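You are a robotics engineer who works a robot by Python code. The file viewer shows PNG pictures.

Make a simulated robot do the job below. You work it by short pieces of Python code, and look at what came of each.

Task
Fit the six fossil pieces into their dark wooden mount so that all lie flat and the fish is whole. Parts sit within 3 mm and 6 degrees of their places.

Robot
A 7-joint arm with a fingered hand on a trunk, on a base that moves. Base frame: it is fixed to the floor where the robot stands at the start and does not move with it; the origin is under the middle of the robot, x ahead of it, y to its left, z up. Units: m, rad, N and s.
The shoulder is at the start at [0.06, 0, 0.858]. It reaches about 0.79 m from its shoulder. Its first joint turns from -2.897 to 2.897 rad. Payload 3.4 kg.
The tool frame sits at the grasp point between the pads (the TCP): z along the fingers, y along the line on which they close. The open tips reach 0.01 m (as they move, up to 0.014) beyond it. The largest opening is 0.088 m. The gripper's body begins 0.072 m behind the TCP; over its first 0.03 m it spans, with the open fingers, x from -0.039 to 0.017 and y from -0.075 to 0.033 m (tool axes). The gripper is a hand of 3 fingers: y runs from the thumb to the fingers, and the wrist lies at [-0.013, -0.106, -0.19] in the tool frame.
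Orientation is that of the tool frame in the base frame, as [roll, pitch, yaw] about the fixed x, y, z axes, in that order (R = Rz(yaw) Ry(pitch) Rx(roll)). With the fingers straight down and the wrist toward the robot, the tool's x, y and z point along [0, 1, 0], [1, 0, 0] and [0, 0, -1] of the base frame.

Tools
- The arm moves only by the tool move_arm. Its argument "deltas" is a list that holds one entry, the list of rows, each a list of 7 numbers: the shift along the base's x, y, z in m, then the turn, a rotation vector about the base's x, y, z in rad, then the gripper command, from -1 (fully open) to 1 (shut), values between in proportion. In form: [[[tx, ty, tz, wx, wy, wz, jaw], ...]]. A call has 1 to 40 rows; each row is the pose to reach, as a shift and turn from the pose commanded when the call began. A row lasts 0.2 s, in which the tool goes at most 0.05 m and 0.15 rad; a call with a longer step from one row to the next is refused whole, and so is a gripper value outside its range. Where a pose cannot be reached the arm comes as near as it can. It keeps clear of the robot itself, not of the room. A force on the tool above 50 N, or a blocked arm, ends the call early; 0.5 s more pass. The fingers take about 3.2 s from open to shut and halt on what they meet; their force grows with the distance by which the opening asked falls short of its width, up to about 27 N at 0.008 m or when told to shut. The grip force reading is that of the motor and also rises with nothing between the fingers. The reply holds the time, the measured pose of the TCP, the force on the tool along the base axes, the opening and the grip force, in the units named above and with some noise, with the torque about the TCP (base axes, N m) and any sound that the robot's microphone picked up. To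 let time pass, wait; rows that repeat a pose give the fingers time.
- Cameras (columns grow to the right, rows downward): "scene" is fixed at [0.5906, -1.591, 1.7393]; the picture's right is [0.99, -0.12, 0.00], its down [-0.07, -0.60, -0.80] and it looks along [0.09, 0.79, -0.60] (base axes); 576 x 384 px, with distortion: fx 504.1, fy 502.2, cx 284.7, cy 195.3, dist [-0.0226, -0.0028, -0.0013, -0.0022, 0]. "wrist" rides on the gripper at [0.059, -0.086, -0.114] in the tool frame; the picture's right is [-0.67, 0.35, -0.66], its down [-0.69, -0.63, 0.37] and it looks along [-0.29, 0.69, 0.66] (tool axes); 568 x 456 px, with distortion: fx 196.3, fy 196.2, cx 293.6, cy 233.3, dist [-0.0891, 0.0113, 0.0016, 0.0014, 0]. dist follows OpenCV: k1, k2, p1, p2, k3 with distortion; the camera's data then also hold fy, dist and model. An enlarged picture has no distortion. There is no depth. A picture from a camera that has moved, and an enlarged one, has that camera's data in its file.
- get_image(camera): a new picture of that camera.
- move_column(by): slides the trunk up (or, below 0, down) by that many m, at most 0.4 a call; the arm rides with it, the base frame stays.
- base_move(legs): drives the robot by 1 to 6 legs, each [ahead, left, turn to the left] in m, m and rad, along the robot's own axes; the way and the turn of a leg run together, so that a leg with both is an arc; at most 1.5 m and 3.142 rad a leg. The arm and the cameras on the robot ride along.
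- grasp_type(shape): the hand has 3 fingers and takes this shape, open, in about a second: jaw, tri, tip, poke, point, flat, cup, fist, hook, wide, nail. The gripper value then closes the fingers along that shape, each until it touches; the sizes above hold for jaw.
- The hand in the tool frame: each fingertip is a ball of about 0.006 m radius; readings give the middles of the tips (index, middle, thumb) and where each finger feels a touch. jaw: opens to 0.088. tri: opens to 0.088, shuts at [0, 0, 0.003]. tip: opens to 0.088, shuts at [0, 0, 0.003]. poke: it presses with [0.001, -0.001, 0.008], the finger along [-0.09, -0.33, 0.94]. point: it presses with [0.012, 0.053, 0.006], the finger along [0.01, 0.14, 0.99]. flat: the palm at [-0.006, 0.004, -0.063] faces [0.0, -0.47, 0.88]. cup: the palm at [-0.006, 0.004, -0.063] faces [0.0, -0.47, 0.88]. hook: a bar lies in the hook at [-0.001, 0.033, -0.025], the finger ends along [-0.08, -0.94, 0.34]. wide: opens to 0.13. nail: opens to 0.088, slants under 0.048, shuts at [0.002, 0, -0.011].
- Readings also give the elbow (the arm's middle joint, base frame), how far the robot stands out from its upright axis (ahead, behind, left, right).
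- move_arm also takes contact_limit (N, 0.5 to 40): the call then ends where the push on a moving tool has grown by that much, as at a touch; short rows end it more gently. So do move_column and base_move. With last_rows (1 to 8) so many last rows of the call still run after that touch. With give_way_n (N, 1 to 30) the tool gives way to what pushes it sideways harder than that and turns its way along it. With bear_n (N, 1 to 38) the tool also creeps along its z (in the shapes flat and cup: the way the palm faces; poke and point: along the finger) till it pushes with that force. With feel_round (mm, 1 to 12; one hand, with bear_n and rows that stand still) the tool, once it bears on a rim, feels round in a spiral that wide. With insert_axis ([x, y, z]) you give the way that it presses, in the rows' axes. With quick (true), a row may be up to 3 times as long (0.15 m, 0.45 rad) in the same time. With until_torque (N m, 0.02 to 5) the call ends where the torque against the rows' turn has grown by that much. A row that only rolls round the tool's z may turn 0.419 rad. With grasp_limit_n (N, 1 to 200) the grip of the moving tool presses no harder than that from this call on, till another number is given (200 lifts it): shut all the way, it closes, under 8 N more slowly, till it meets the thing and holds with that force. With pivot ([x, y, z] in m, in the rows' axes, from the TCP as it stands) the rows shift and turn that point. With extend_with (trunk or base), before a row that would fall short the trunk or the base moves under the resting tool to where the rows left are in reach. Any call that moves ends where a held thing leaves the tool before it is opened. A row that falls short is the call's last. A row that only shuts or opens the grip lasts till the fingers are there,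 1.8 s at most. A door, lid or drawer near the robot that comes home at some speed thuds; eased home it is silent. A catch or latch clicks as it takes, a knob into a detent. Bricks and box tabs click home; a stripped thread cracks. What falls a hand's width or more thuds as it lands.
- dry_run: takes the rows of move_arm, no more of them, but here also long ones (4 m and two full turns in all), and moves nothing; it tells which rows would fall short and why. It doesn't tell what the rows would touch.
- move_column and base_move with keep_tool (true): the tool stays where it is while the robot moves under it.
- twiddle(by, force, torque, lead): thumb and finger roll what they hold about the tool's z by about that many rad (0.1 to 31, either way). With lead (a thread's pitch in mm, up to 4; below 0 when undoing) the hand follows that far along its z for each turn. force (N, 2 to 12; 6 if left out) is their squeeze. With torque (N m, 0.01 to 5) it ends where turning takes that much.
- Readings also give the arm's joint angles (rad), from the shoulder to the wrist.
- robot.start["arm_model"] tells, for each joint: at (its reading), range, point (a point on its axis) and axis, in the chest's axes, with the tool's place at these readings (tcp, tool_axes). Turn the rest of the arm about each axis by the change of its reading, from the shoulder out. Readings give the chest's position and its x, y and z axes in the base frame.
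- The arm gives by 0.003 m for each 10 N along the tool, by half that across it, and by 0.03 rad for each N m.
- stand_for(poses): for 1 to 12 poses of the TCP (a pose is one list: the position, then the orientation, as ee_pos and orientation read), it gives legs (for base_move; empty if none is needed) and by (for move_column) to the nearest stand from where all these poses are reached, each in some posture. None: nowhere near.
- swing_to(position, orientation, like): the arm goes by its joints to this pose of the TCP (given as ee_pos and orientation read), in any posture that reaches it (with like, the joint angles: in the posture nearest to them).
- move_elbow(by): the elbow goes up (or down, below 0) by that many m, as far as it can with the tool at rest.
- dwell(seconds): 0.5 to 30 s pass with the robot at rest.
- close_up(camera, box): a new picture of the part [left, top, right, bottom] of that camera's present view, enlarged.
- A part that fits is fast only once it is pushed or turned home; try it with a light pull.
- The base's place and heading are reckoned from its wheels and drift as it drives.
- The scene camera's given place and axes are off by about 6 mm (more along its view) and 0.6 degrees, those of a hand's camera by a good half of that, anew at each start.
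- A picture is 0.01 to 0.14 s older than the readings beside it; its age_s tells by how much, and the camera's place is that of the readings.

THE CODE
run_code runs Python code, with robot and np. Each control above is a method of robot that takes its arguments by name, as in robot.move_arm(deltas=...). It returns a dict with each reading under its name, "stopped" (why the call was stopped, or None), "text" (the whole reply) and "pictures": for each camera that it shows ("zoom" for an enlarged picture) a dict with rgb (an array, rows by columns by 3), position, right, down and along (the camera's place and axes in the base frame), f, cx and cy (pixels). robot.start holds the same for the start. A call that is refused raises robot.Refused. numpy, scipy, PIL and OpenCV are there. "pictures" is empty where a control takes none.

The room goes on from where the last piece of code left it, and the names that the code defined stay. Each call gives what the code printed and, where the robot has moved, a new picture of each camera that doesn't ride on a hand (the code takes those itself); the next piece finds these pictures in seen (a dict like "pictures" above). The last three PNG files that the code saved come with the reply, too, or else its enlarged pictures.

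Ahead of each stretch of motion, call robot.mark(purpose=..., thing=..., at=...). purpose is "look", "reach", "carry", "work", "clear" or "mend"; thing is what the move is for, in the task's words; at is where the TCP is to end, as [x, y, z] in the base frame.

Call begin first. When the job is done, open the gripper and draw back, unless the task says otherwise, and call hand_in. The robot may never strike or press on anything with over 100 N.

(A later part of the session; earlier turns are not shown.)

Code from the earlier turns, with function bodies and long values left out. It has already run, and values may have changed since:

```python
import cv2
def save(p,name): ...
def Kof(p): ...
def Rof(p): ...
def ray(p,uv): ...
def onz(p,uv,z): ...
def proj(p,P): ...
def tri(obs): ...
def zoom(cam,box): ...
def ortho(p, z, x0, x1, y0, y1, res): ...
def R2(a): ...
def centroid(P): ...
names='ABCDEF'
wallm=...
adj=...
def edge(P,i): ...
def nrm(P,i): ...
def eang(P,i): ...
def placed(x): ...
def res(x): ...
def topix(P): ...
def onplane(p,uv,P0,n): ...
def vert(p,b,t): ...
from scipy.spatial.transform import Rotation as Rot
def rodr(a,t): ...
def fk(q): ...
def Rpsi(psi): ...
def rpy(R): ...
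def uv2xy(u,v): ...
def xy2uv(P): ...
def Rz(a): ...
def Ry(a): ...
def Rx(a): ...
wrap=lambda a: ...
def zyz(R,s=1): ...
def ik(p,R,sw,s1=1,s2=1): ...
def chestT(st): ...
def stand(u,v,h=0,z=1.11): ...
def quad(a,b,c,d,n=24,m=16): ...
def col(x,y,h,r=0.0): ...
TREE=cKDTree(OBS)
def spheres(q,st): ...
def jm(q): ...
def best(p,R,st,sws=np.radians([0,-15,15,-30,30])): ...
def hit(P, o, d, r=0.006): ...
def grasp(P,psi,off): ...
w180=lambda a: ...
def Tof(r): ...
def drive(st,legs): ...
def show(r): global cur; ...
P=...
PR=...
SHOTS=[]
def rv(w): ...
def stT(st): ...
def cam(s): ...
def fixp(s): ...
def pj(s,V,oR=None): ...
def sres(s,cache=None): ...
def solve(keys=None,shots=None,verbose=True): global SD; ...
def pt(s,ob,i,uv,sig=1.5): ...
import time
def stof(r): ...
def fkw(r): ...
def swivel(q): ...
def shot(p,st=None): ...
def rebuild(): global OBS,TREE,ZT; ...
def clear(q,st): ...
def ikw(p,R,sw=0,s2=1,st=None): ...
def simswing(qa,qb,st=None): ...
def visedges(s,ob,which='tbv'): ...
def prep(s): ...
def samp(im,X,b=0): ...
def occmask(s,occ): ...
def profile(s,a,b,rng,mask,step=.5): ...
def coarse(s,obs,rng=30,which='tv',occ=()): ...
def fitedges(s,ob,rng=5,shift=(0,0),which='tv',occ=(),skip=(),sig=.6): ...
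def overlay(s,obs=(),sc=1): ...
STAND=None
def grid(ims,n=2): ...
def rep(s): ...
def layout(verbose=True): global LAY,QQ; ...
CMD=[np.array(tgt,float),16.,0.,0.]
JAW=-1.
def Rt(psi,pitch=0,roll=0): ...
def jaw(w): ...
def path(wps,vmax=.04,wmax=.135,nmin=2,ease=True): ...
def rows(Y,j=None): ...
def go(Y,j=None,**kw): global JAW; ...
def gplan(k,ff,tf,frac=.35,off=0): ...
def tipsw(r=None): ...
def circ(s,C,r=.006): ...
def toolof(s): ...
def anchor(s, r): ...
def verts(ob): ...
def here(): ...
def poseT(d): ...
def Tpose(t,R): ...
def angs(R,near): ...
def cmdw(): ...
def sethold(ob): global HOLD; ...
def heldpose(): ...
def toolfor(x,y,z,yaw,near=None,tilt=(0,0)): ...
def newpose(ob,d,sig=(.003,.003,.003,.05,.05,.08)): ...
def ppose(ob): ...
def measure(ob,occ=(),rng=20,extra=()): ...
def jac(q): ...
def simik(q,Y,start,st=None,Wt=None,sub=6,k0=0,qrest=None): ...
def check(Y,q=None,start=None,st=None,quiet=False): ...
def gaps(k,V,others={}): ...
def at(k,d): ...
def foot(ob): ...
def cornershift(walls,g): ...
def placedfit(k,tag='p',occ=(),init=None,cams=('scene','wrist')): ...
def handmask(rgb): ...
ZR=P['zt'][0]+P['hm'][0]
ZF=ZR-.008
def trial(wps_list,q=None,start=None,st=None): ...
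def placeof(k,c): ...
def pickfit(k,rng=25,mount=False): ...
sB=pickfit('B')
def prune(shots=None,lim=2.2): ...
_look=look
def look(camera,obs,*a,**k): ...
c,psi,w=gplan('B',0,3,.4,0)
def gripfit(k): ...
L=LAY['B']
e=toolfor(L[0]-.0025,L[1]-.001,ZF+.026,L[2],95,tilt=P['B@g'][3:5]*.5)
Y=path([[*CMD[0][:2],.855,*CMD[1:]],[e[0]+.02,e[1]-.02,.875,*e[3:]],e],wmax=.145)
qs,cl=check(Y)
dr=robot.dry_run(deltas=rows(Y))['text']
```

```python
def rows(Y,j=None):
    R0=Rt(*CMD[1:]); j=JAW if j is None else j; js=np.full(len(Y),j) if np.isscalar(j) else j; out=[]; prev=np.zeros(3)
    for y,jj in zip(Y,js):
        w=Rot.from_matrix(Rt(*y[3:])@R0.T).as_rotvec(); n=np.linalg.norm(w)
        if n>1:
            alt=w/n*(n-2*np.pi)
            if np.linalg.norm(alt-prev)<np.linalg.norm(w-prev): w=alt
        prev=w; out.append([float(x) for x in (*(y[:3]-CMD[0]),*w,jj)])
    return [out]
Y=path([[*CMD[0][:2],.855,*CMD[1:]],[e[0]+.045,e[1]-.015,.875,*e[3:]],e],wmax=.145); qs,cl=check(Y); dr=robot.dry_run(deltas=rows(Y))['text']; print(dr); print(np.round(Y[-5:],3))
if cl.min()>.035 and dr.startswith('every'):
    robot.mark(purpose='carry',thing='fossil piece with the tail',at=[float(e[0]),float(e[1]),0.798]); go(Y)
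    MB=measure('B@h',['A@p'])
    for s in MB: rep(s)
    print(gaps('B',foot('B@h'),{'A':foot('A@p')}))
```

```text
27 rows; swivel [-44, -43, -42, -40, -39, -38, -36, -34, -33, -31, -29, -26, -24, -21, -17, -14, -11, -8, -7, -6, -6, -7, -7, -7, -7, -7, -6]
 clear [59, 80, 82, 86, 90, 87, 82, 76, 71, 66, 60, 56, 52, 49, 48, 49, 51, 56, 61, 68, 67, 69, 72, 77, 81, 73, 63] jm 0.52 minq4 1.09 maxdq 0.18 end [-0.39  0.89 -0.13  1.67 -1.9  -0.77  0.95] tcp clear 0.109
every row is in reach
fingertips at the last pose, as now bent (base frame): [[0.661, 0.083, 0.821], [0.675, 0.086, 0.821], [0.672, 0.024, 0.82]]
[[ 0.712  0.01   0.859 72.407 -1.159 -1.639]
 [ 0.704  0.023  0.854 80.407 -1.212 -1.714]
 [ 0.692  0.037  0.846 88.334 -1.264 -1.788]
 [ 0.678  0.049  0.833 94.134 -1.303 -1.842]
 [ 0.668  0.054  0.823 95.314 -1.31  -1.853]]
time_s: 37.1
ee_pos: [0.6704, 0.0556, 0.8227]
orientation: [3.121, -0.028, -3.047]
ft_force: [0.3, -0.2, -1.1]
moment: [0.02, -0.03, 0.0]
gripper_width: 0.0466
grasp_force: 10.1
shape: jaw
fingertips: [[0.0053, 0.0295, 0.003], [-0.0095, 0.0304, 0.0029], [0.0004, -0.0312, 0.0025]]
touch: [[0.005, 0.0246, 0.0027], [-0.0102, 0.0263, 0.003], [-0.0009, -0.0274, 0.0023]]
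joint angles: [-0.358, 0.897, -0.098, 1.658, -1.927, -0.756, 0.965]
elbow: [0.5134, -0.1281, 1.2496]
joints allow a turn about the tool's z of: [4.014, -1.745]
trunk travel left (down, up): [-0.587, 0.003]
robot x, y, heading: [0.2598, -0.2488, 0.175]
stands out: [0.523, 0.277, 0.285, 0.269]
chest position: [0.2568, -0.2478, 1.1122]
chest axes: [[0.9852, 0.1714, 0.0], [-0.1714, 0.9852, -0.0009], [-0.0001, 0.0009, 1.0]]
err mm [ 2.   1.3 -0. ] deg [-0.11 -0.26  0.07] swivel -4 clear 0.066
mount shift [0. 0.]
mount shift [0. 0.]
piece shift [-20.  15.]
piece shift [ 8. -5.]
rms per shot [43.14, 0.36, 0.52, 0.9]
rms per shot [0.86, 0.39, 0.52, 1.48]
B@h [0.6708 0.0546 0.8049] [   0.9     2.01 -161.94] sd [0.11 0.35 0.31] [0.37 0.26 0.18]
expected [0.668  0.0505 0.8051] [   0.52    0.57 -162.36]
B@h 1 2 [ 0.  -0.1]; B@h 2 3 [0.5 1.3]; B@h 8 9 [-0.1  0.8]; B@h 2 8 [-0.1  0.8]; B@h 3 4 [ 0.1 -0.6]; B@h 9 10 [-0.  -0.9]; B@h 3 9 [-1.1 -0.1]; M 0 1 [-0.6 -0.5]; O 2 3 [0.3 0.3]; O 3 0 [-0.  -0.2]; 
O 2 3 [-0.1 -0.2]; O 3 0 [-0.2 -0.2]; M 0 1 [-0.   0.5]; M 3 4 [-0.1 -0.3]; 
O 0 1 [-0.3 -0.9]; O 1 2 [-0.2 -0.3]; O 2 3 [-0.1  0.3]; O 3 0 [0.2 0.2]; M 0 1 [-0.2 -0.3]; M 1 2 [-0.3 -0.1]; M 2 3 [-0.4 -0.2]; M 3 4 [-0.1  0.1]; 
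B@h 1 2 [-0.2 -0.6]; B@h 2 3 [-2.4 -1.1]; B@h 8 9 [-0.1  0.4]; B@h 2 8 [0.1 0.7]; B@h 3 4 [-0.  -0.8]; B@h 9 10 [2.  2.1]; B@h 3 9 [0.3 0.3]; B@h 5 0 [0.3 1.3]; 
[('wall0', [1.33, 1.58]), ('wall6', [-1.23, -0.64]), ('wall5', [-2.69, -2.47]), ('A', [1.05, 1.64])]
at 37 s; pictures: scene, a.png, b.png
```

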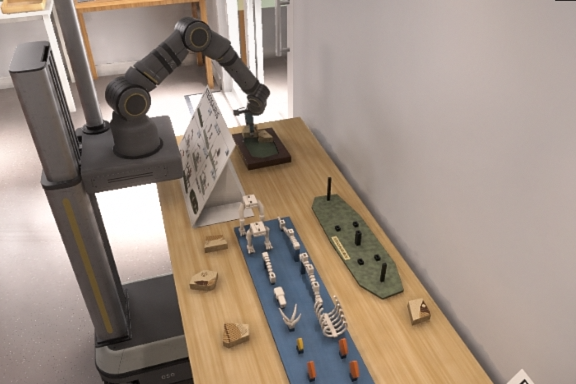

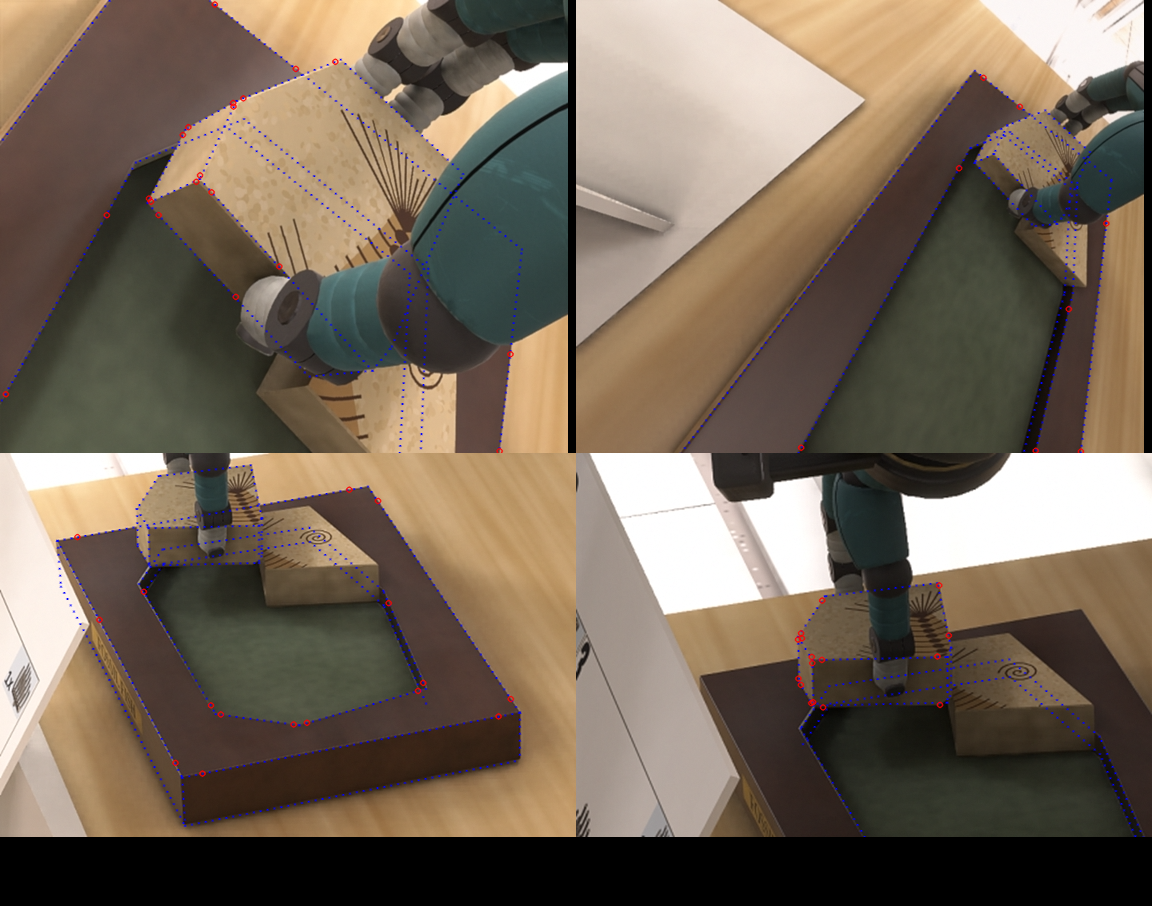

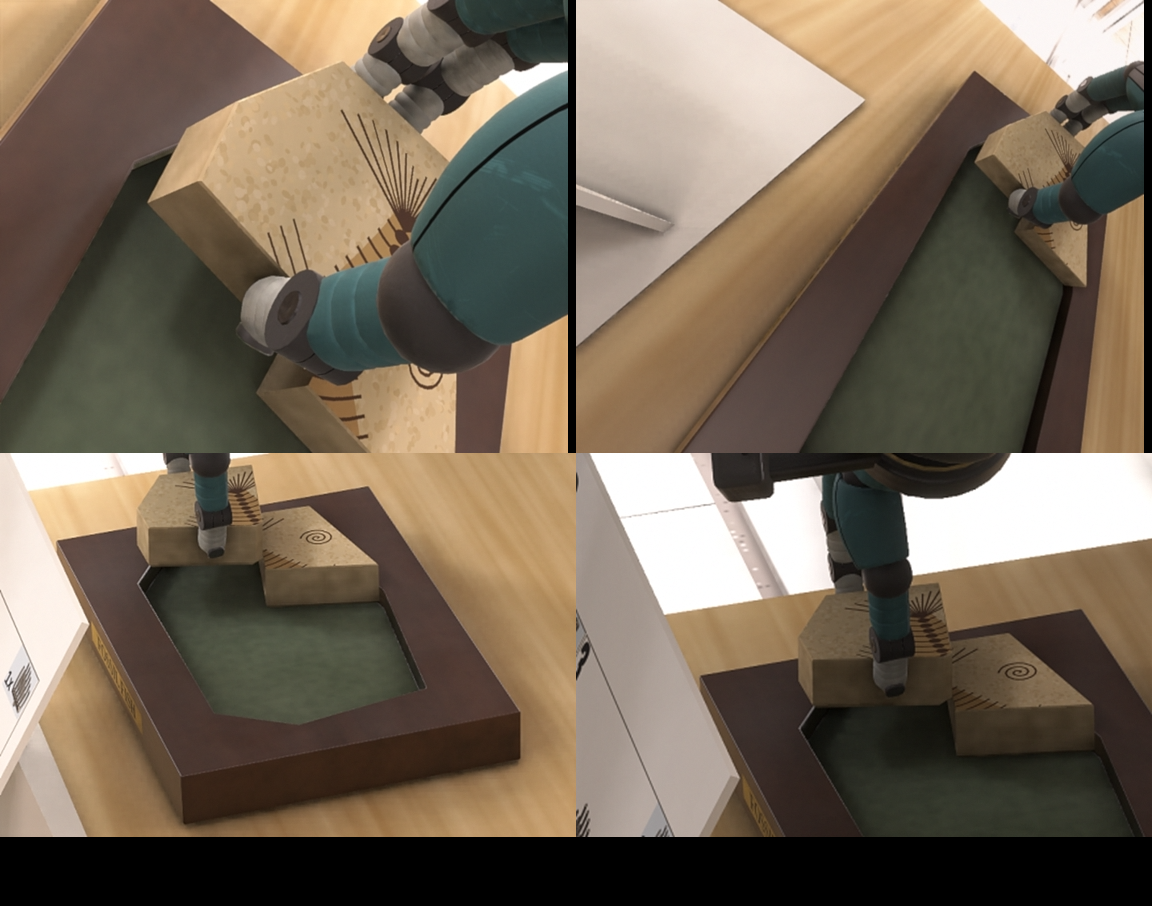

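```python
def refit(M,ob,occ):
    a,b,c,d=M
    for it in range(2):
        for s in (a,d): fitedges(s,ob,2.5,(0,0),'tbv' if P[ob][2]>ZR+.012 else 't')
        for o in occ:
            for s in (a,b): fitedges(s,o,2.5,(0,0),'t',[ob])
        solve([ob,a['id']],M,False); prune(M)
    solve([ob,a['id']],M); ppose(ob)
def sync(s):
    Rs,ts=stT(STAND); CMD[0]=Rs.T@(toolof(s)[0]-ts)
from scipy.optimize import minimize
def centre(k,others,init=None,want=None):
    # pose that maximises the smallest gap (each gap counted up to `want`)
    L=LAY[k] if init is None else init
    def f(x):
        g=np.concatenate([[ (P['M'][j]-q)@nrm(P['M'],j) for kk,i,j in wallm if kk==k for q in edge(at(k,L+x*[1e-3,1e-3,.02]),i)],
          [(q-others[b][j])@nrm(others[b],j) for a,i,b,j in [(m if m[0]==k else (m[2],m[3],m[0],m[1])) for m in adj[:-1]] if a==k and b in others for q in edge(at(k,L+x*[1e-3,1e-3,.02]),i)]])*1e3
        return np.log(np.exp(-4*g).sum())+(want or .5)*(x@x)
    x=minimize(f,np.zeros(3),method='Nelder-Mead',options={'initial_simplex':np.vstack([np.zeros(3),np.eye(3)*.5])}).x; return L+x*[1e-3,1e-3,.02]
refit(MB,'B@h',['A@p']); sync(MB[0]); sethold('B@h'); layout(False)
oth={'A':foot('A@p')}; L=centre('B',oth); print(L-LAY['B'],gaps('B',at('B',L),oth),gaps('B',at('B',LAY['B']),oth))
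Y=np.array([toolfor(L[0]+dx,L[1],z,L[2]) for dx,z in [(-.0012,ZF+.023),(-.0012,ZF+.019),(-.0008,ZF+.015),(0,ZF+.012),(0,ZR+.0025)]]); print(np.round(Y,4)); check(Y)
go(Y,contact_limit=2.5)
def measure2(ob,occ,rng=8):
    newpose(ob,heldpose(),(.0015,.0015,.0015,.012,.012,.015))
    a=look('wrist',[ob],1.35); b=look('wrist',['O'],1.05); c=look('scene',['O',ob],1.08); d=look('scene',[ob],1.3); anchor(a,cur); M=(a,b,c,d)
    sh=coarse(b,['O','M'],8,'t',[ob,*occ]); fitedges(b,'O',4,sh,'t',[ob,*occ]); fitedges(b,'M',2.5,sh,'t',[ob,*occ]); solve([a['id']],[b],False)
    for s in (a,d): sh=coarse(s,[ob],rng,'t'); print('shift',sh); fitedges(s,ob,3.5,sh,'t')
    for o in 'MO': fitedges(a,o,2.5,(0,0),'t',[ob,*occ])
    solve([ob,a['id']],M,False); refit(M,ob,occ); print('expected',np.round(PR[ob][0][:3],4),np.round(w180(np.degrees(PR[ob][0][3:])),2))
    print(gaps(ob[0],foot(ob),{o[0]:foot(o) for o in occ}))
    save(grid([overlay(a,[ob]),overlay(d,[ob]),a['p']['rgb'],d['p']['rgb']]),'a.png'); return M
MB2=measure2('B@i',['A@p'])
for s in MB2: rep(s)
```

```text
rms per shot [1.11, 0.43, 0.52, 1.06]
B@h [0.6708 0.0554 0.8044] [   0.87    1.63 -161.9 ] sd [0.12 0.28 0.3 ] [0.38 0.27 0.19]
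[ 0.0007 -0.0006 -0.003 ] [('wall0', [0.93, 1.03]), ('wall6', [0.76, 1.07]), ('wall5', [1.38, 1.19]), ('A', [0.77, 0.94])] [('wall0', [0.42, 0.57]), ('wall6', [-0.13, 0.28]), ('wall5', [0.58, 0.52]), ('A', [1.37, 1.69])]
[[ 0.6694  0.0522  0.8196 94.8034 -0.2899 -0.3077]
 [ 0.6694  0.0522  0.8156 94.8034 -0.2899 -0.3077]
 [ 0.6698  0.0522  0.8116 94.8034 -0.2899 -0.3077]
 [ 0.6706  0.0522  0.8086 94.8034 -0.2899 -0.3077]
 [ 0.6706  0.0522  0.8071 94.8034 -0.2899 -0.3077]]
5 rows; swivel [-4, -4, -4, -4, -4]
 clear [59, 58, 57, 57, 56] jm 0.87 minq4 1.67 maxdq 0.01 end [-0.35  0.92 -0.08  1.67 -1.89 -0.7   0.91] tcp clear 0.105
time_s: 38.6
ee_pos: [0.67, 0.0507, 0.8079]
orientation: [3.135, -0.007, -3.056]
ft_force: [-0.8, -0.4, -0.3]
moment: [0.01, 0.0, -0.03]
gripper_width: 0.0477
grasp_force: 9.9
shape: jaw
fingertips: [[0.0036, 0.029, 0.0046], [-0.0095, 0.0304, 0.0029], [-0.0002, -0.0317, 0.0027]]
touch: [[0.0036, 0.0248, 0.0045], [-0.0103, 0.0262, 0.0035], [0.0004, -0.028, 0.003]]
joint angles: [-0.347, 0.916, -0.086, 1.679, -1.888, -0.709, 0.902]
elbow: [0.5168, -0.1283, 1.2447]
joints allow a turn about the tool's z of: [4.014, -4.887]
trunk travel left (down, up): [-0.587, 0.003]
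robot x, y, heading: [0.2598, -0.2488, 0.175]
stands out: [0.516, 0.277, 0.28, 0.269]
chest position: [0.2568, -0.2478, 1.1122]
chest axes: [[0.9852, 0.1715, 0.0], [-0.1715, 0.9852, -0.0009], [-0.0001, 0.0009, 1.0]]
err mm [-0.6 -1.5  0.8] deg [0.08 0.1  0.1 ] swivel -4 clear 0.057
shift [-7.  4.]
shift [0. 0.]
rms per shot [1.07, 0.63, 0.62]
B@i [0.6714 0.0495 0.7903] [  -0.04   -1.63 -163.08] sd [0.17 0.35 0.29] [0.43 0.34 0.26]
expected [0.6713 0.0508 0.7896] [   0.      0.   -162.43]
[('wall0', [0.81, 0.69]), ('wall6', [1.57, 1.51]), ('wall5', [3.01, 2.31]), ('A', [0.88, 0.47])]
M 0 1 [-1.1 -1.4]; O 0 1 [0.6 0.4]; O 2 3 [0.3 0.3]; B@i 2 3 [0.  0.5]; B@i 3 4 [ 0.5 -0.5]; A@p 2 3 [0.9 0. ]; A@p 3 0 [-0.2  0.2]; 
O 0 1 [0.1 0.1]; O 2 3 [-0.3 -0.3]; O 3 0 [0.4 0.3]; M 0 1 [-0.1 -0.1]; M 3 4 [-0.4 -0.5]; A@p 2 3 [-0.5 -0.8]; A@p 3 0 [-0.3 -0.2]; 

B@i 1 2 [-0.2  0.1]; B@i 3 4 [-0.1 -0.3]; B@i 5 0 [0.3 0.7];
at 39 s; pictures: scene, a.png
```

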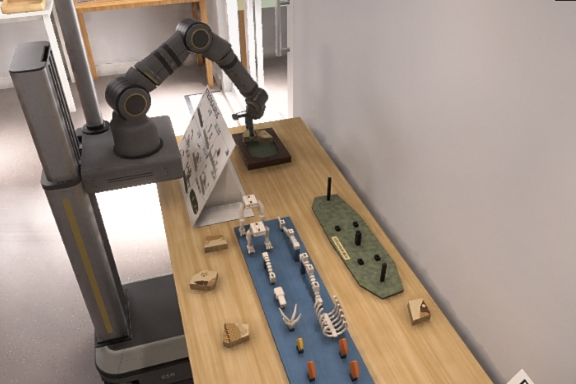

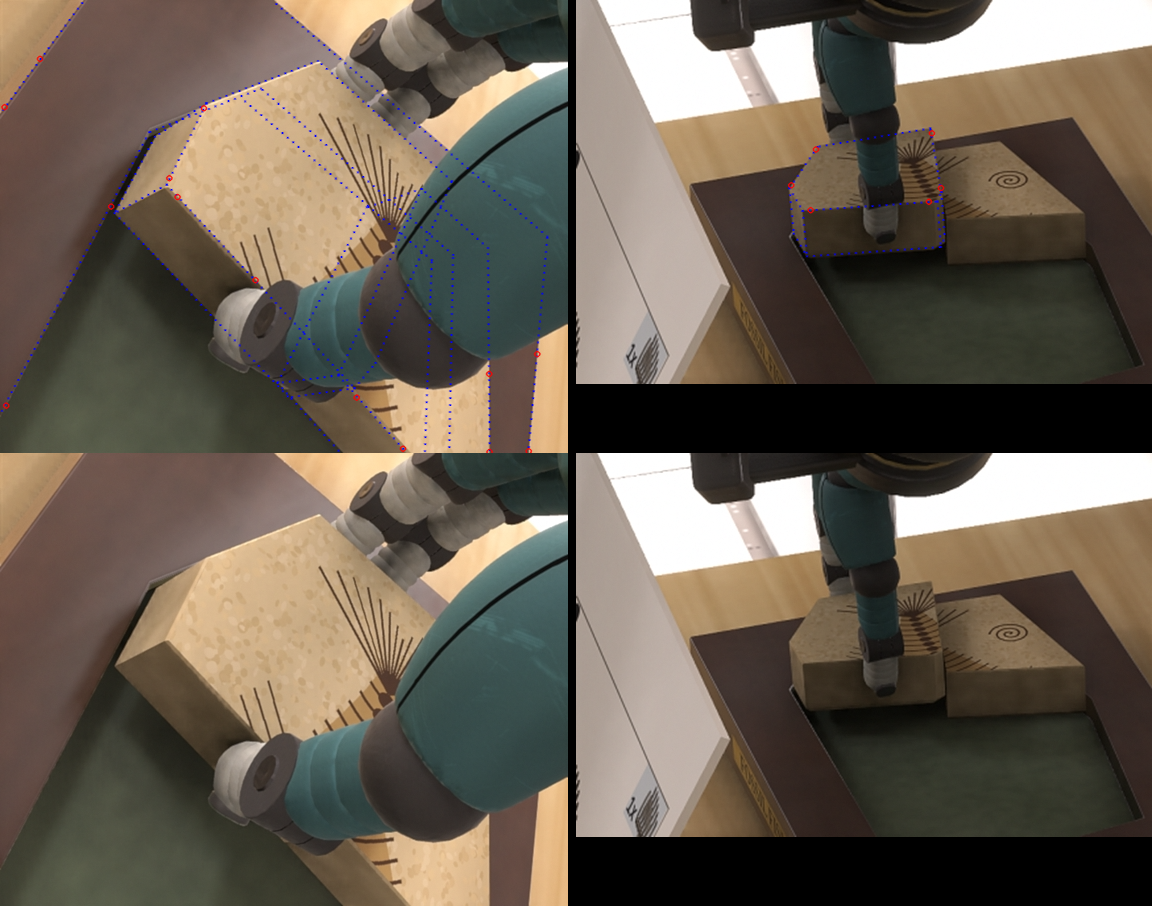

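```python
def setmask(s):
    t=np.array(cur['fingertips'])
    if not s['scene']: p,R=toolof(s)
    else: p,R=Tof(cur); Rs,ts=stT(STAND); p,R=Rs@p+ts,Rs@R
    sph=[(t[2],.0072),(t[2]+[0,0,-.019],.0098),(t[2]+[0,0,-.045],.011),(t[0],.006),(t[1],.006),(t[0]+[0,.006,-.008],.0075),(t[1]+[0,.008,-.009],.008)]
    U=np.random.RandomState(0).randn(200,3); U/=np.linalg.norm(U,axis=1,keepdims=True)
    def draw(sp,extra=0):
        m=np.zeros(s['p']['rgb'].shape[:2],np.uint8); o,Rc=cam(s)
        for c_,r_ in sp:
            X=p+R@np.array(c_)+U*(r_+extra); X=X[(X-o)@Rc[:,2]>.008]
            if len(X)>3: cv2.fillConvexPoly(m,cv2.convexHull(np.clip(pj(s,X),-20000,20000).round().astype(np.int32)),1)
        return m
    near=draw(sph+[(t[0]+[0,.008,-.028],.012),(t[1]+[0,.01,-.028],.012),([0,.01,-.07],.03),([-.005,-.025,-.09],.03),([-.01,-.05,-.115],.036)],.003)
    im=cv2.GaussianBlur(s['p']['rgb'],(0,0),1.2).astype(float); teal=cv2.dilate(cv2.morphologyEx(((im[...,2]>im[...,0]*1.1)&(im[...,1]>im[...,0]*1.1)).astype(np.uint8),cv2.MORPH_OPEN,np.ones((4,4),np.uint8)),np.ones((11,11),np.uint8))
    s['mask']=teal|(handmask(s['p']['rgb'])&(near if not s['scene'] else 1))|draw(sph[:3] if not s['scene'] else sph)
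def look(camera,obs,*a,**k):
    s=_look(camera,obs,*a,**k); prep(s); setmask(s); return s
for s in MB2: setmask(s)
P['B@i'][3:]=PR['B@i'][0][3:]
for it in range(3):
    for s in (MB2[0],MB2[3]): fitedges(s,'B@i',3 if it==0 else 2,(0,0),'tbv')
    solve(['B@i',MB2[0]['id']],MB2,False); prune(MB2); solve(['B@i',MB2[0]['id']],MB2); ppose('B@i')
for s in MB2: rep(s)
solve(verbose=False); ppose('B@i'); ppose('B@h'); print(P['A@p'],gaps('B',foot('B@i'),{'A':foot('A@p')}),gaps('A',foot('A@p')),toolof(MB2[0])[0],toolof(MB[0])[0],CMD)
save(overlay(MB2[0],sc=2),'a.png'); save(overlay(MB2[3],sc=2),'b.png')
```

```text
rms per shot [0.84, 0.65, 1.04]
B@i [0.6713 0.0496 0.7902] [   0.08   -1.29 -162.74] sd [0.09 0.25 0.22] [0.21 0.21 0.16]
rms per shot [0.99, 0.65, 0.94]
B@i [0.6713 0.0496 0.7902] [   0.11   -1.36 -162.8 ] sd [0.09 0.25 0.22] [0.21 0.21 0.16]
rms per shot [0.99, 0.65, 0.95]
B@i [0.6713 0.0496 0.7902] [   0.11   -1.37 -162.8 ] sd [0.09 0.25 0.22] [0.21 0.21 0.16]
M 0 1 [-0.9 -1.1]; O 0 1 [0.9 0.7]; O 2 3 [0.3 0.3]; A@p 2 3 [ 0.9 -0.1]; A@p 3 0 [-0.3  0.1]; B@i 0 1 [0.  0.2]; B@i 1 2 [-0.5 -0.4]; B@i 2 3 [0.5 1.3]; B@i 8 9 [-0.4  0.7]; B@i 2 8 [-0.4  0.2]; B@i 3 4 [ 0.2 -0.8]; B@i 9 10 [-0.  -1.8]; B@i 3 9 [-0.8 -0.1]; 
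O 0 1 [0.2 0.2]; O 2 3 [-0.3 -0.3]; O 3 0 [0.3 0.3]; M 0 1 [-0.1  0. ]; M 3 4 [-0.4 -0.5]; A@p 2 3 [-0.6 -0.9]; A@p 3 0 [-0.3 -0.2]; 

B@i 1 2 [-0.4  0.2]; B@i 8 9 [0.1 0.7]; B@i 2 8 [0.5 0.6]; B@i 3 4 [-0.2 -0.7]; B@i 9 10 [2.  1.9]; B@i 3 9 [0.5 0.8]; B@i 5 0 [0.3 1. ]; B@i 5 11 [-0.3 -0.1]; 
B@i [0.6713 0.0491 0.7902] [   0.01   -1.24 -162.72] sd [0.26 0.35 0.44] [0.23 0.22 0.2 ]
B@h [0.6708 0.0551 0.8045] [   0.95    1.81 -161.88] sd [0.27 0.36 0.49] [0.39 0.27 0.22]
[ 0.7191  0.0527 -1.8132] [('wall0', [0.4, 0.41]), ('wall6', [1.54, 1.64]), ('wall5', [2.97, 2.5]), ('A', [0.84, 0.51])] [('wall5', [0.75, 0.85]), ('wall4', [0.06, 0.3])] [0.6702 0.0505 0.808 ] [0.6707 0.0561 0.8218] [array([0.6706, 0.0522, 0.8071]), np.float64(94.80342230835114), np.float64(-0.28987619527388375), np.float64(-0.307718744980306)]
at 39 s; pictures: a.png, b.png
```

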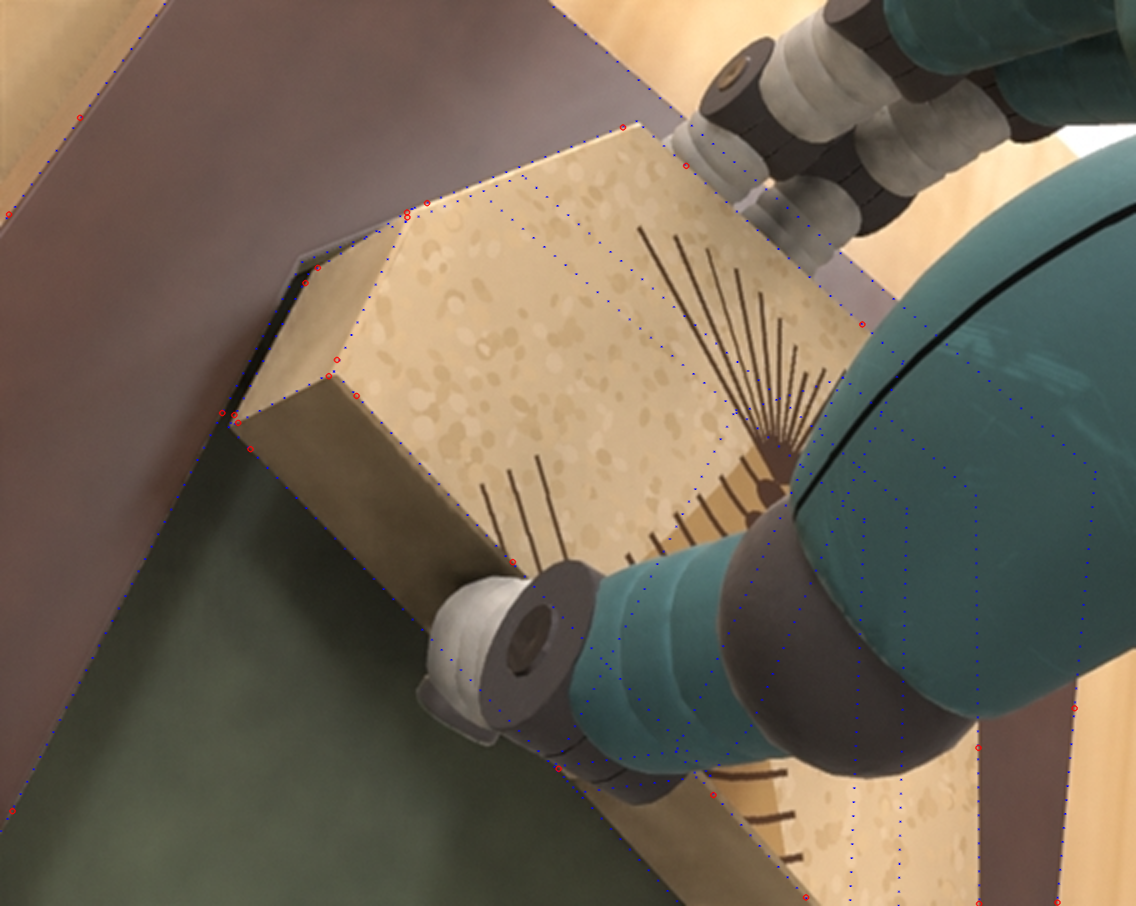

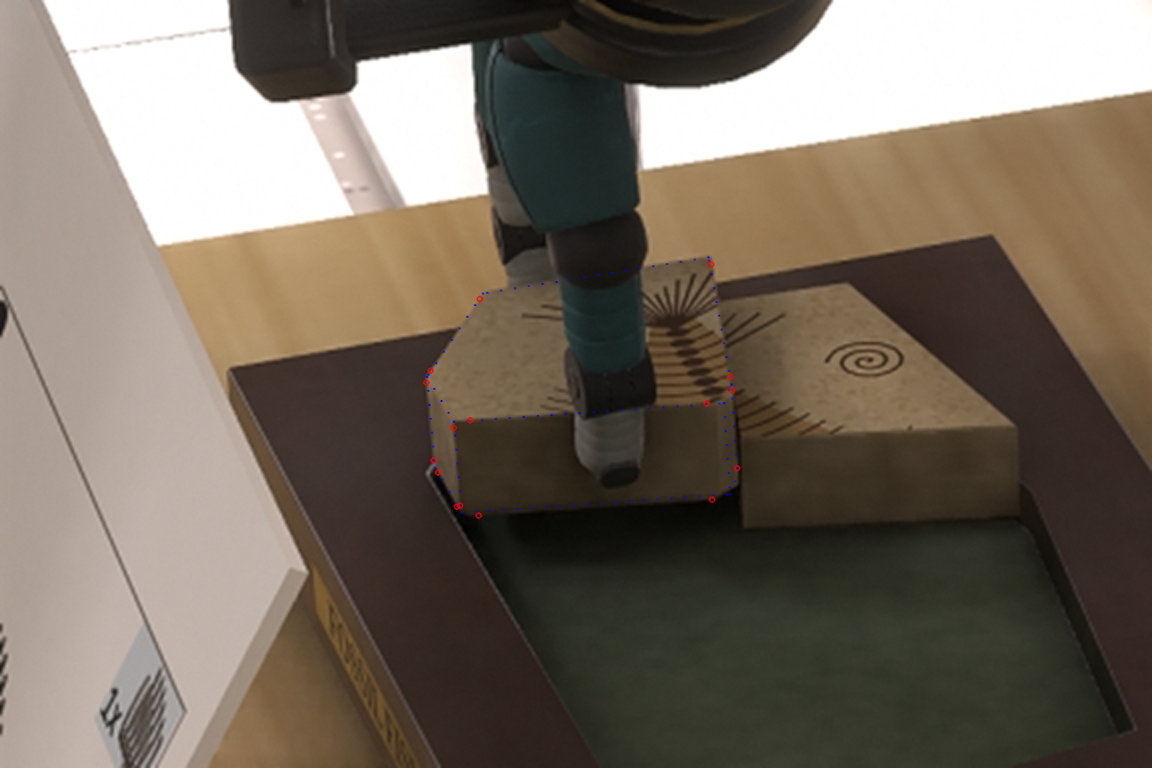

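```python
sync(MB2[0]); sethold('B@i'); layout(False); ZR=P['zt'][0]+P['hm'][0]; ZF=ZR-.008; d=P['B@i']; L=LAY['B']; print(L,np.degrees(L[2]))
Y=np.array([toolfor(d[0]+dx,d[1]+dy,z,L[2],tilt=d[3:5]*.35) for dx,dy,z in [(0,.0007,ZR+.0018),(0,.0007,ZR),(0,.0007,ZR-.002),(-.0002,.0013,ZR-.0033),(-.0004,.0019,ZR-.0043),(-.0004,.0019,ZR-.0052),(-.0004,.0019,ZR-.006)]]); print(np.round(Y,4))
go(Y,contact_limit=2.5)
def refit(M,ob,occ):
    a,b,c,d=M
    for it in range(2):
        for s in (a,d): fitedges(s,ob,2.5,(0,0),'tbv' if P[ob][2]>ZR+.001 else 'tv')
        for o in occ:
            for s in (a,b): fitedges(s,o,2.5,(0,0),'t',[ob])
        solve([ob,a['id']],M,False); prune(M)
    solve([ob,a['id']],M); ppose(ob)
MB3=measure2('B@d',['A@p'],6); print(ZR,ZF)
```

```text
[ 0.6705  0.0513 -2.8319] -162.25542658769194
[[ 0.6704  0.0512  0.8066 95.2649 -0.3461 -1.1105]
 [ 0.6704  0.0512  0.8048 95.2649 -0.3461 -1.1105]
 [ 0.6704  0.0512  0.8028 95.2649 -0.3461 -1.1105]
 [ 0.6702  0.0518  0.8015 95.2649 -0.3461 -1.1105]
 [ 0.67    0.0524  0.8005 95.2649 -0.3461 -1.1105]
 [ 0.67    0.0524  0.7996 95.2649 -0.3461 -1.1105]
 [ 0.67    0.0524  0.7988 95.2649 -0.3461 -1.1105]]
time_s: 40.3
ee_pos: [0.6696, 0.0518, 0.8002]
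orientation: [3.136, -0.015, -3.047]
ft_force: [-0.2, 0.5, -2.1]
moment: [0.01, -0.01, -0.02]
gripper_width: 0.0477
grasp_force: 10.7
shape: jaw
fingertips: [[0.0036, 0.029, 0.0046], [-0.0095, 0.0304, 0.0029], [-0.0002, -0.0317, 0.0027]]
touch: [[0.0042, 0.0255, 0.0039], [-0.0093, 0.0263, 0.0029], [0.0003, -0.0277, 0.0032]]
joint angles: [-0.347, 0.949, -0.082, 1.653, -1.89, -0.714, 0.899]
elbow: [0.518, -0.1253, 1.2371]
joints allow a turn about the tool's z of: [3.84, -1.745]
trunk travel left (down, up): [-0.587, 0.003]
robot x, y, heading: [0.2598, -0.2488, 0.175]
stands out: [0.518, 0.277, 0.282, 0.269]
chest position: [0.2568, -0.2478, 1.1122]
chest axes: [[0.9852, 0.1715, 0.0], [-0.1715, 0.9852, -0.0009], [-0.0001, 0.0009, 1.0]]
err mm [-0.4 -0.6  1.4] deg [-0.   -0.25  0.15] swivel -4 clear 0.055
shift [-1. -1.]
shift [0. 0.]
rms per shot [0.73, 0.49, 0.95]
B@d [0.6708 0.051  0.781 ] [   0.04   -1.08 -162.39] sd [0.11 0.26 0.24] [0.21 0.23 0.17]
expected [0.6709 0.051  0.781 ] [   0.     -0.43 -162.26]
[('wall0', [0.34, 0.47]), ('wall6', [0.23, 0.53]), ('wall5', [0.78, 0.58]), ('A', [1.19, 1.16])]
0.7870361325591945 0.7790361325591945
at 40 s; pictures: scene, a.png
```

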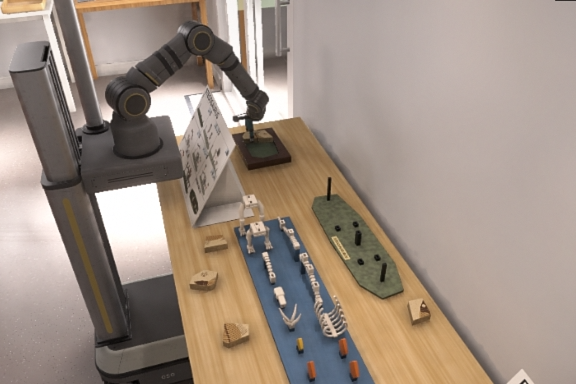

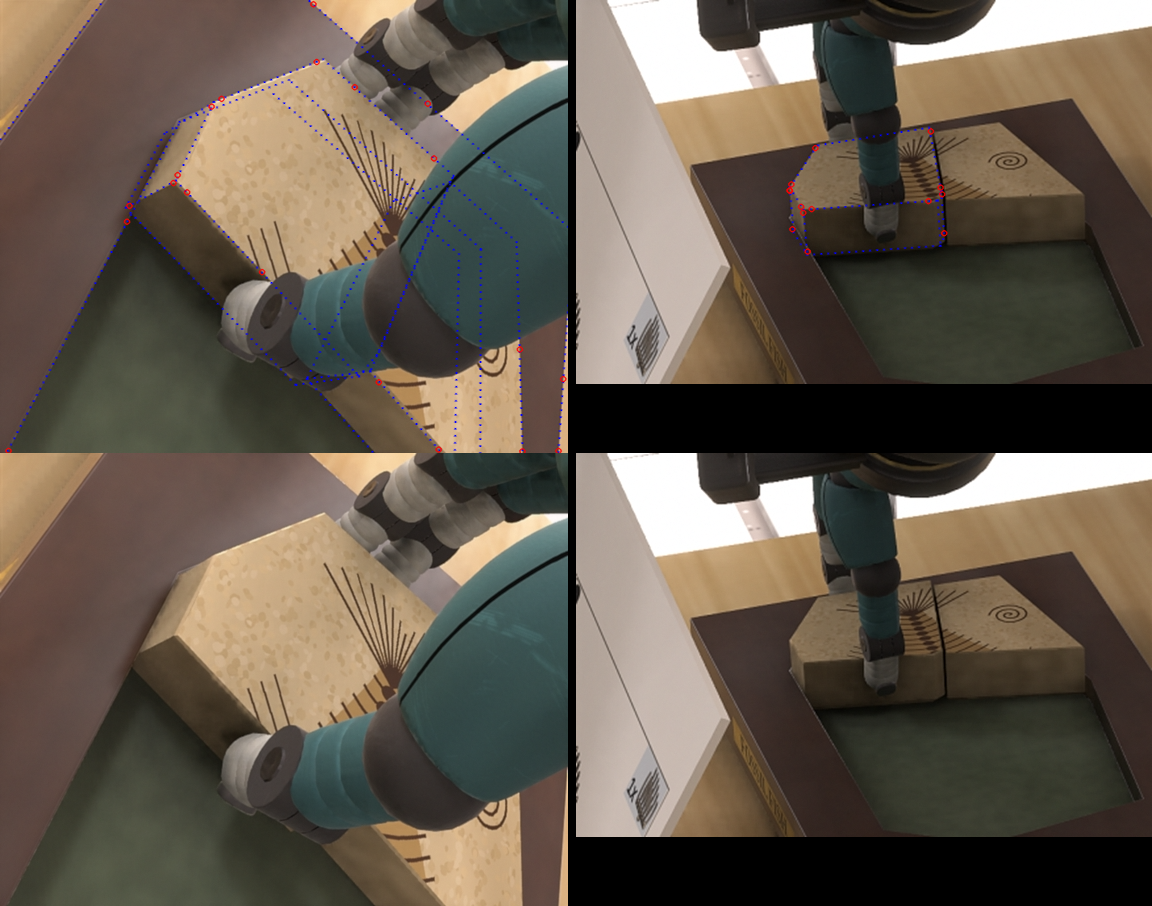

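```python
robot.mark(purpose='clear',thing='fossil piece with the tail',at=[float(CMD[0][0]),float(CMD[0][1]),0.84])
h=here()[0]; b=h.copy(); b[2]=.84
go(here(),jaw(.066)); go(path([b],vmax=.025))
PB=placedfit('B',occ=['A@p']); prune(PB); solve(verbose=False); layout(False)
def status():
    pl={k:foot(k+'@p') for k in names if k+'@p' in P}
    for k in pl: print(k,'off mm',np.round((P[k+'@p']-LAY[k])[:2]*1e3,2),'deg %.2f'%np.degrees(wrap(P[k+'@p'][2]-LAY[k][2])),gaps(k,pl[k],pl))
status()
```

```text
time_s: 41.5
ee_pos: [0.6695, 0.0516, 0.8001]
orientation: [3.136, -0.015, -3.047]
ft_force: [0.4, 0.7, 0.6]
mean force: [0.04, -0.09, -0.43]
moment: [0.02, 0.0, -0.01]
gripper_width: 0.0678
grasp_force: 0.0
shape: jaw
fingertips: [[0.0049, 0.0384, 0.0043], [-0.0101, 0.0385, 0.0042], [0.0006, -0.04, 0.0024]]
joint angles: [-0.347, 0.951, -0.082, 1.653, -1.888, -0.714, 0.899]
elbow: [0.518, -0.1253, 1.2371]
joints allow a turn about the tool's z of: [3.84, -1.745]
trunk travel left (down, up): [-0.587, 0.003]
robot x, y, heading: [0.2598, -0.2488, 0.175]
stands out: [0.518, 0.277, 0.285, 0.269]
chest position: [0.2568, -0.2479, 1.1122]
chest axes: [[0.9852, 0.1715, 0.0], [-0.1715, 0.9852, -0.0008], [-0.0002, 0.0008, 1.0]]
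err mm [-0.5 -0.8  1.3] deg [-0.   -0.25  0.15] swivel -4 clear 0.054
time_s: 42.9
ee_pos: [0.67, 0.0522, 0.8407]
orientation: [3.136, -0.015, -3.047]
ft_force: [-0.1, 0.1, -0.1]
moment: [-0.04, 0.01, -0.01]
gripper_width: 0.0679
grasp_force: 0.0
shape: jaw
fingertips: [[0.0053, 0.0388, 0.0039], [-0.0102, 0.0395, 0.0028], [0.0006, -0.04, 0.0024]]
joint angles: [-0.379, 0.829, -0.12, 1.705, -1.946, -0.757, 0.988]
elbow: [0.5021, -0.1298, 1.2643]
joints allow a turn about the tool's z of: [4.189, -4.887]
trunk travel left (down, up): [-0.587, 0.003]
robot x, y, heading: [0.2598, -0.2488, 0.175]
stands out: [0.518, 0.277, 0.285, 0.269]
chest position: [0.2568, -0.2479, 1.1122]
chest axes: [[0.9852, 0.1714, 0.0], [-0.1714, 0.9852, -0.0009], [-0.0002, 0.0008, 1.0]]
err mm [-0.  -0.2  0.7] deg [-0.   -0.25  0.15] swivel -5 clear 0.068
rms per shot [2.54, 0.97, 0.23]
B@p [0.6708 0.0502] off mm [ 0.36 -1.19] deg -0.20
A off mm [ 0.13 -0.71] deg 0.11 [('wall5', [0.81, 0.93]), ('wall4', [0.04, 0.32]), ('B', [1.17, 1.27])]
B off mm [ 0.26 -1.18] deg -0.08 [('wall0', [0.04, 0.19]), ('wall6', [0.46, 0.78]), ('wall5', [1.6, 1.43]), ('A', [1.27, 1.18])]
at 43 s; pictures: scene, a.png
```

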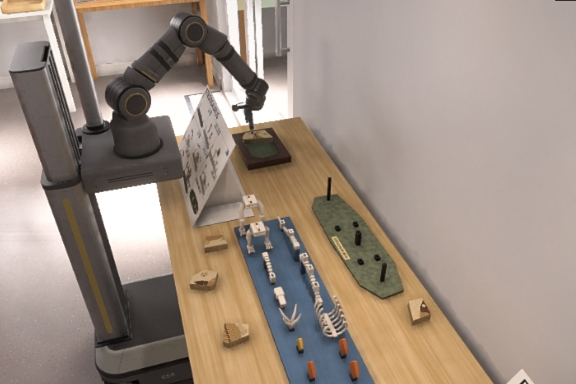

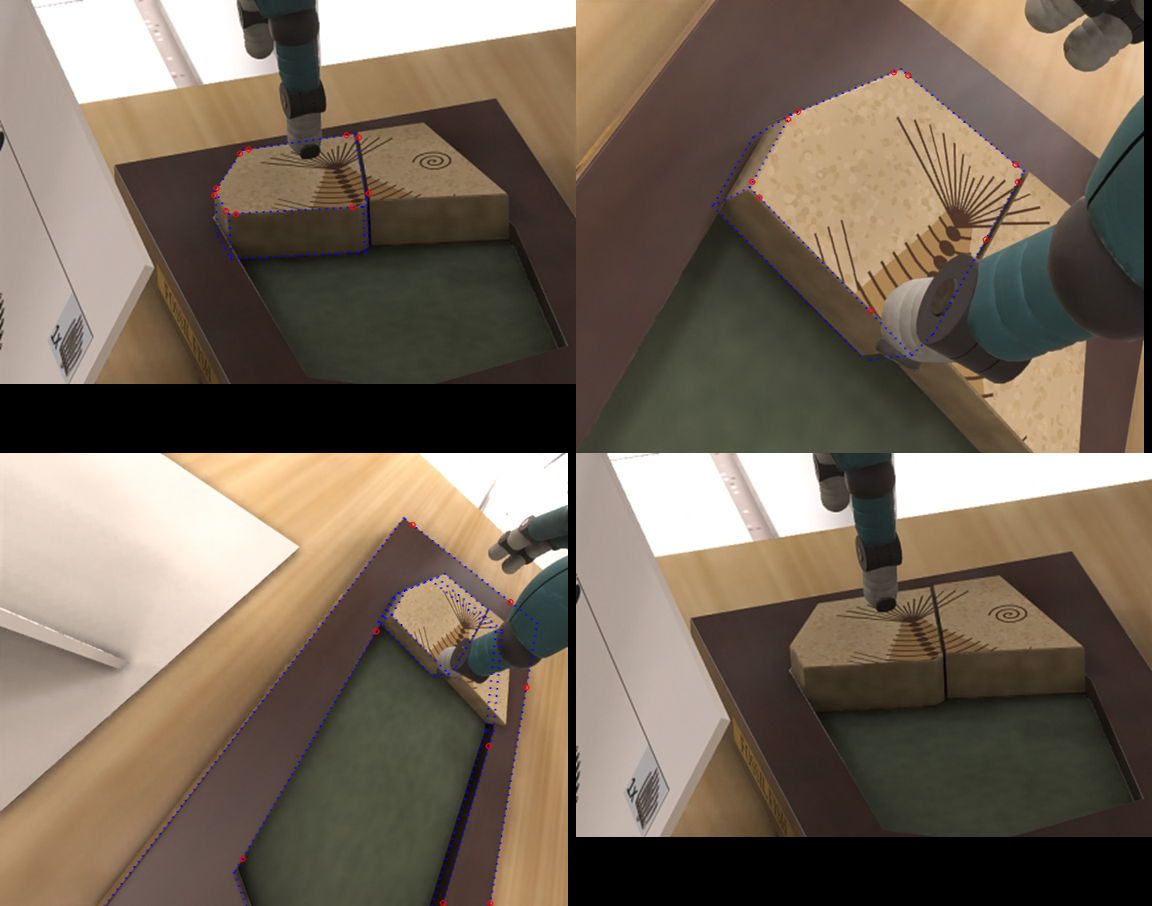

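```python
def shelfclear(Pp,r,st):
    c,Rc=chestT(st); L=(Pp-c)@Rc; lo=np.array([-.11,-.15,-.222]); hi=np.array([.185,.15,-.153])
    d=np.linalg.norm(np.maximum(0,np.maximum(lo-L,L-hi)),axis=1)-r
    d2=np.hypot(np.maximum(0,np.hypot(L[:,0]-.06,L[:,1])-.07),np.maximum(0,L[:,2]-.06))-r
    return min(d[3:].min(),d2[8:].min())
CARRY=False
def clear(q,st):
    Pp,r=spheres(q,st)
    if CARRY:
        c,Rc=chestT(st); Pp=np.vstack([Pp,Rc@fk(q)[0]+c+[0,0,.01]]); r=np.r_[r,.042]
    d=TREE.query(Pp)[0]-r; w=0.655-xy2uv(Pp)[:,0]-r
    return min(d.min(),w.min(),shelfclear(Pp,r,st))
def withstart(start,fn):
    sv=[CMD[0].copy(),*CMD[1:]]; CMD[:]=[np.array(start[:3],float),*(list(start[3:])+[0,0])[:3]]
    try: return fn()
    finally: CMD[:]=sv
def evalpath(q,start,wps,st,need=.045):
    start=(list(start)+[0,0])[:6]; Y=withstart(start,lambda:path(wps,vmax=.047,wmax=.145)); qs=simik(q,Y,start,st,sub=2); cl=np.array([clear(x,st) for x in qs])
    J=min(map(jm,qs)); dq=np.abs(np.diff(np.vstack([q,qs]),axis=0)).max(); Lp=np.linalg.norm(np.diff(np.vstack([start[:3],Y[:,:3]]),axis=0),axis=1).sum()
    cost=Lp+.01*len(Y)+30*np.maximum(0,need-cl).sum()+10*max(0,.25-J)+10*max(0,.7-qs[:,3].min())+3*max(0,dq-.25)+(5 if len(Y)>40 else 0)
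    return cost,Y,qs,cl
def optimise(q,start,wps,st=None,n=120,after=None,need=.045,seed=0):
    st=st or stof(cur); rs=np.random.RandomState(seed); W=np.array([(list(w)+[0,0])[:6] for w in wps],float); q=np.array(q,float)
    def f(W):
        c,Y,qs,cl=evalpath(q,start,W,st,need)
        if after: c+=after(qs[-1],Y[-1])
        return c,Y,qs,cl
    b=f(W)
    for i in range(n):
        W2=W.copy(); s=1.0*(1-i/n)+.15; m=rs.rand(len(W)-1,1)<.6
        W2[:-1,:4]+=rs.randn(len(W)-1,4)*[.03,.03,.03,14]*s*m
        try: r=f(W2)
        except Exception: continue
        if r[0]<b[0]: b,W=r,W2
    c,Y,qs,cl=b; print('cost %.2f rows %d minclear %.3f jm %.2f swivel %d..%d end %d'%(c,len(Y),cl.min(),min(map(jm,qs)),np.degrees(min(map(swivel,qs))),np.degrees(max(map(swivel,qs))),np.degrees(swivel(qs[-1]))),np.round(qs[-1],2))
    return W,qs[-1]
t=time.time(); st=stof(cur); s0=list(here()[0]); qn=np.array(cur['joint angles'])
for ff,tf,t1_,t2_ in ((2,5,0,0),(3,0,0,0),(5,2,0,0)):
    c,psi,w=gplan('D',ff,tf,.4,{2:-.004,3:0,5:.008}[ff]); psi+=t1_; pp=placeof('D',c); psp=psi+w180(np.degrees(LAY['D'][2]))+t2_
    CARRY=False; W,q=optimise(qn,s0,[[.72,-.02,1.05,95],[.62,-.4,1.16,(95+psi)/2],[*c,1.02,psi],[*c,.82,psi]],n=25)
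    q=trial([[[*c,.778,psi]]],q,W[-1])
    CARRY=True; W,q=optimise(q,[*c,.778,psi],[[*c,1.02,psi],[.62,-.42,1.16,(psp+psi)/2],[.73,-.1,1.05,psp],[*pp,.825,psp]],n=25)
    q=trial([[[*pp,.798,psp]]],q,W[-1]); print(time.time()-t)
```

```text
D psi -12.9 centre [ 0.4938 -0.6521] width 0.0636 [(1, 2, np.float64(17.1)), (1, 2, np.float64(3.1)), (-1, 5, np.float64(6.5))]
cost 1.25 rows 25 minclear 0.057 jm 0.55 swivel -33..-5 end -33 [ 1.01  1.02 -0.68  1.75 -1.47 -1.04  0.86]
3 rows; swivel [-34, -34, -34]
 clear [108, 107, 108] jm 0.83 minq4 1.68 maxdq 0.06 end [ 1.05  1.13 -0.62  1.68 -1.39 -1.02  0.8 ] tcp clear 0.160
cost 1.23 rows 26 minclear 0.047 jm 0.32 swivel -34..-9 end -11 [-0.22  0.93 -0.26  1.6  -2.11 -1.06  0.7 ]
2 rows; swivel [-12, -12]
 clear [77, 72] jm 0.76 minq4 1.56 maxdq 0.04 end [-0.21  1.01 -0.24  1.56 -2.09 -1.03  0.67] tcp clear 0.108
1.6169617176055908
D psi 71.0 centre [ 0.4972 -0.6467] width 0.0549 [(-2, 3, np.float64(5.3)), (-2, 3, np.float64(18.0)), (3, 0, np.float64(21.8))]
cost 1.29 rows 27 minclear 0.063 jm 0.29 swivel -35..-3 end -35 [ 1.17  1.37 -0.62  0.88 -2.21 -1.67  0.32]
3 rows; swivel [-36, -36, -36]
 clear [94, 94, 95] jm 0.34 minq4 0.77 maxdq 0.06 end [ 1.2   1.49 -0.6   0.77 -2.19 -1.64  0.34] tcp clear 0.154
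cost 3.40 rows 26 minclear 0.042 jm 0.05 swivel -36..-13 end -14 [-0.41  1.21 -0.27  1.04 -2.81 -1.57  0.03]
2 rows; swivel [-14, -15]
 clear [51, 46] jm 0.05 minq4 0.99 maxdq 0.04 end [-0.4   1.28 -0.26  0.99 -2.81 -1.55  0.03] tcp clear 0.102
3.2787833213806152
D psi 166.8 centre [ 0.4929 -0.6559] width 0.0637 [(-1, 5, np.float64(11.0)), (-1, 5, np.float64(1.3)), (1, 2, np.float64(7.9))]
cost 5.71 rows 28 minclear 0.050 jm -0.18 swivel -32..0 end -32 [ 0.84  1.26 -0.58  1.1  -3.03 -1.35 -0.83]
3 rows; swivel [-32, -33, -33]
 clear [113, 103, 98] jm -0.16 minq4 1.01 maxdq 0.06 end [ 0.87  1.38 -0.56  1.01 -3.01 -1.32 -0.8 ] tcp clear 0.163
cost 11.11 rows 31 minclear 0.048 jm -0.72 swivel -32..-13 end -15 [-0.78  0.93 -0.33  1.62 -3.58 -0.9  -0.89]
2 rows; swivel [-16, -16]
 clear [41, 35] jm -0.71 minq4 1.59 maxdq 0.04 end [-0.77  1.01 -0.32  1.59 -3.58 -0.87 -0.87] tcp clear 0.112
5.045151472091675
at 43 s; pictures: none, as the robot has not moved
```

```python
def gat(k,psi,off):
    g=grasp(P[k],psi,off); R=Rpsi(psi); tfm=(g[0][0]+g[1][0])/2
    c=centroid(P[k])+off*R[:2,0]+(tfm-g[2][0])/2*R[:2,1]; w=tfm+g[2][0]-.012
    print(k,'psi %.1f off %.4f'%(psi,off),'centre',c,'width %.4f'%w,[(round(x[1]),x[2],round(float(x[3])*1e3,1)) for x in g]); return c,psi,w
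for dp in (-4,0,4):
    for off in (-.004,-.002): gat('D',-12.9+dp,off)
```

```text
D psi -16.9 off -0.0040 centre [ 0.4939 -0.652 ] width 0.0640 [(5, 2, 14.6), (5, 2, 0.6), (3, 5, 3.8)]
D psi -16.9 off -0.0020 centre [ 0.4944 -0.65  ] width 0.0639 [(5, 2, 16.6), (5, 2, 2.6), (3, 5, 1.8)]
D psi -12.9 off -0.0040 centre [ 0.4938 -0.6521] width 0.0636 [(1, 2, 17.1), (1, 2, 3.1), (-1, 5, 6.5)]
D psi -12.9 off -0.0020 centre [ 0.4942 -0.6501] width 0.0636 [(1, 2, 19.1), (1, 2, 5.1), (-1, 5, 4.5)]
D psi -8.9 off -0.0040 centre [ 0.4936 -0.6522] width 0.0637 [(-3, 2, 19.6), (-3, 2, 5.6), (-5, 5, 9.3)]
D psi -8.9 off -0.0020 centre [ 0.4941 -0.6502] width 0.0637 [(-3, 2, 20.0), (-3, 2, 7.6), (-5, 5, 7.3)]
at 43 s; pictures: none, as the robot has not moved
```

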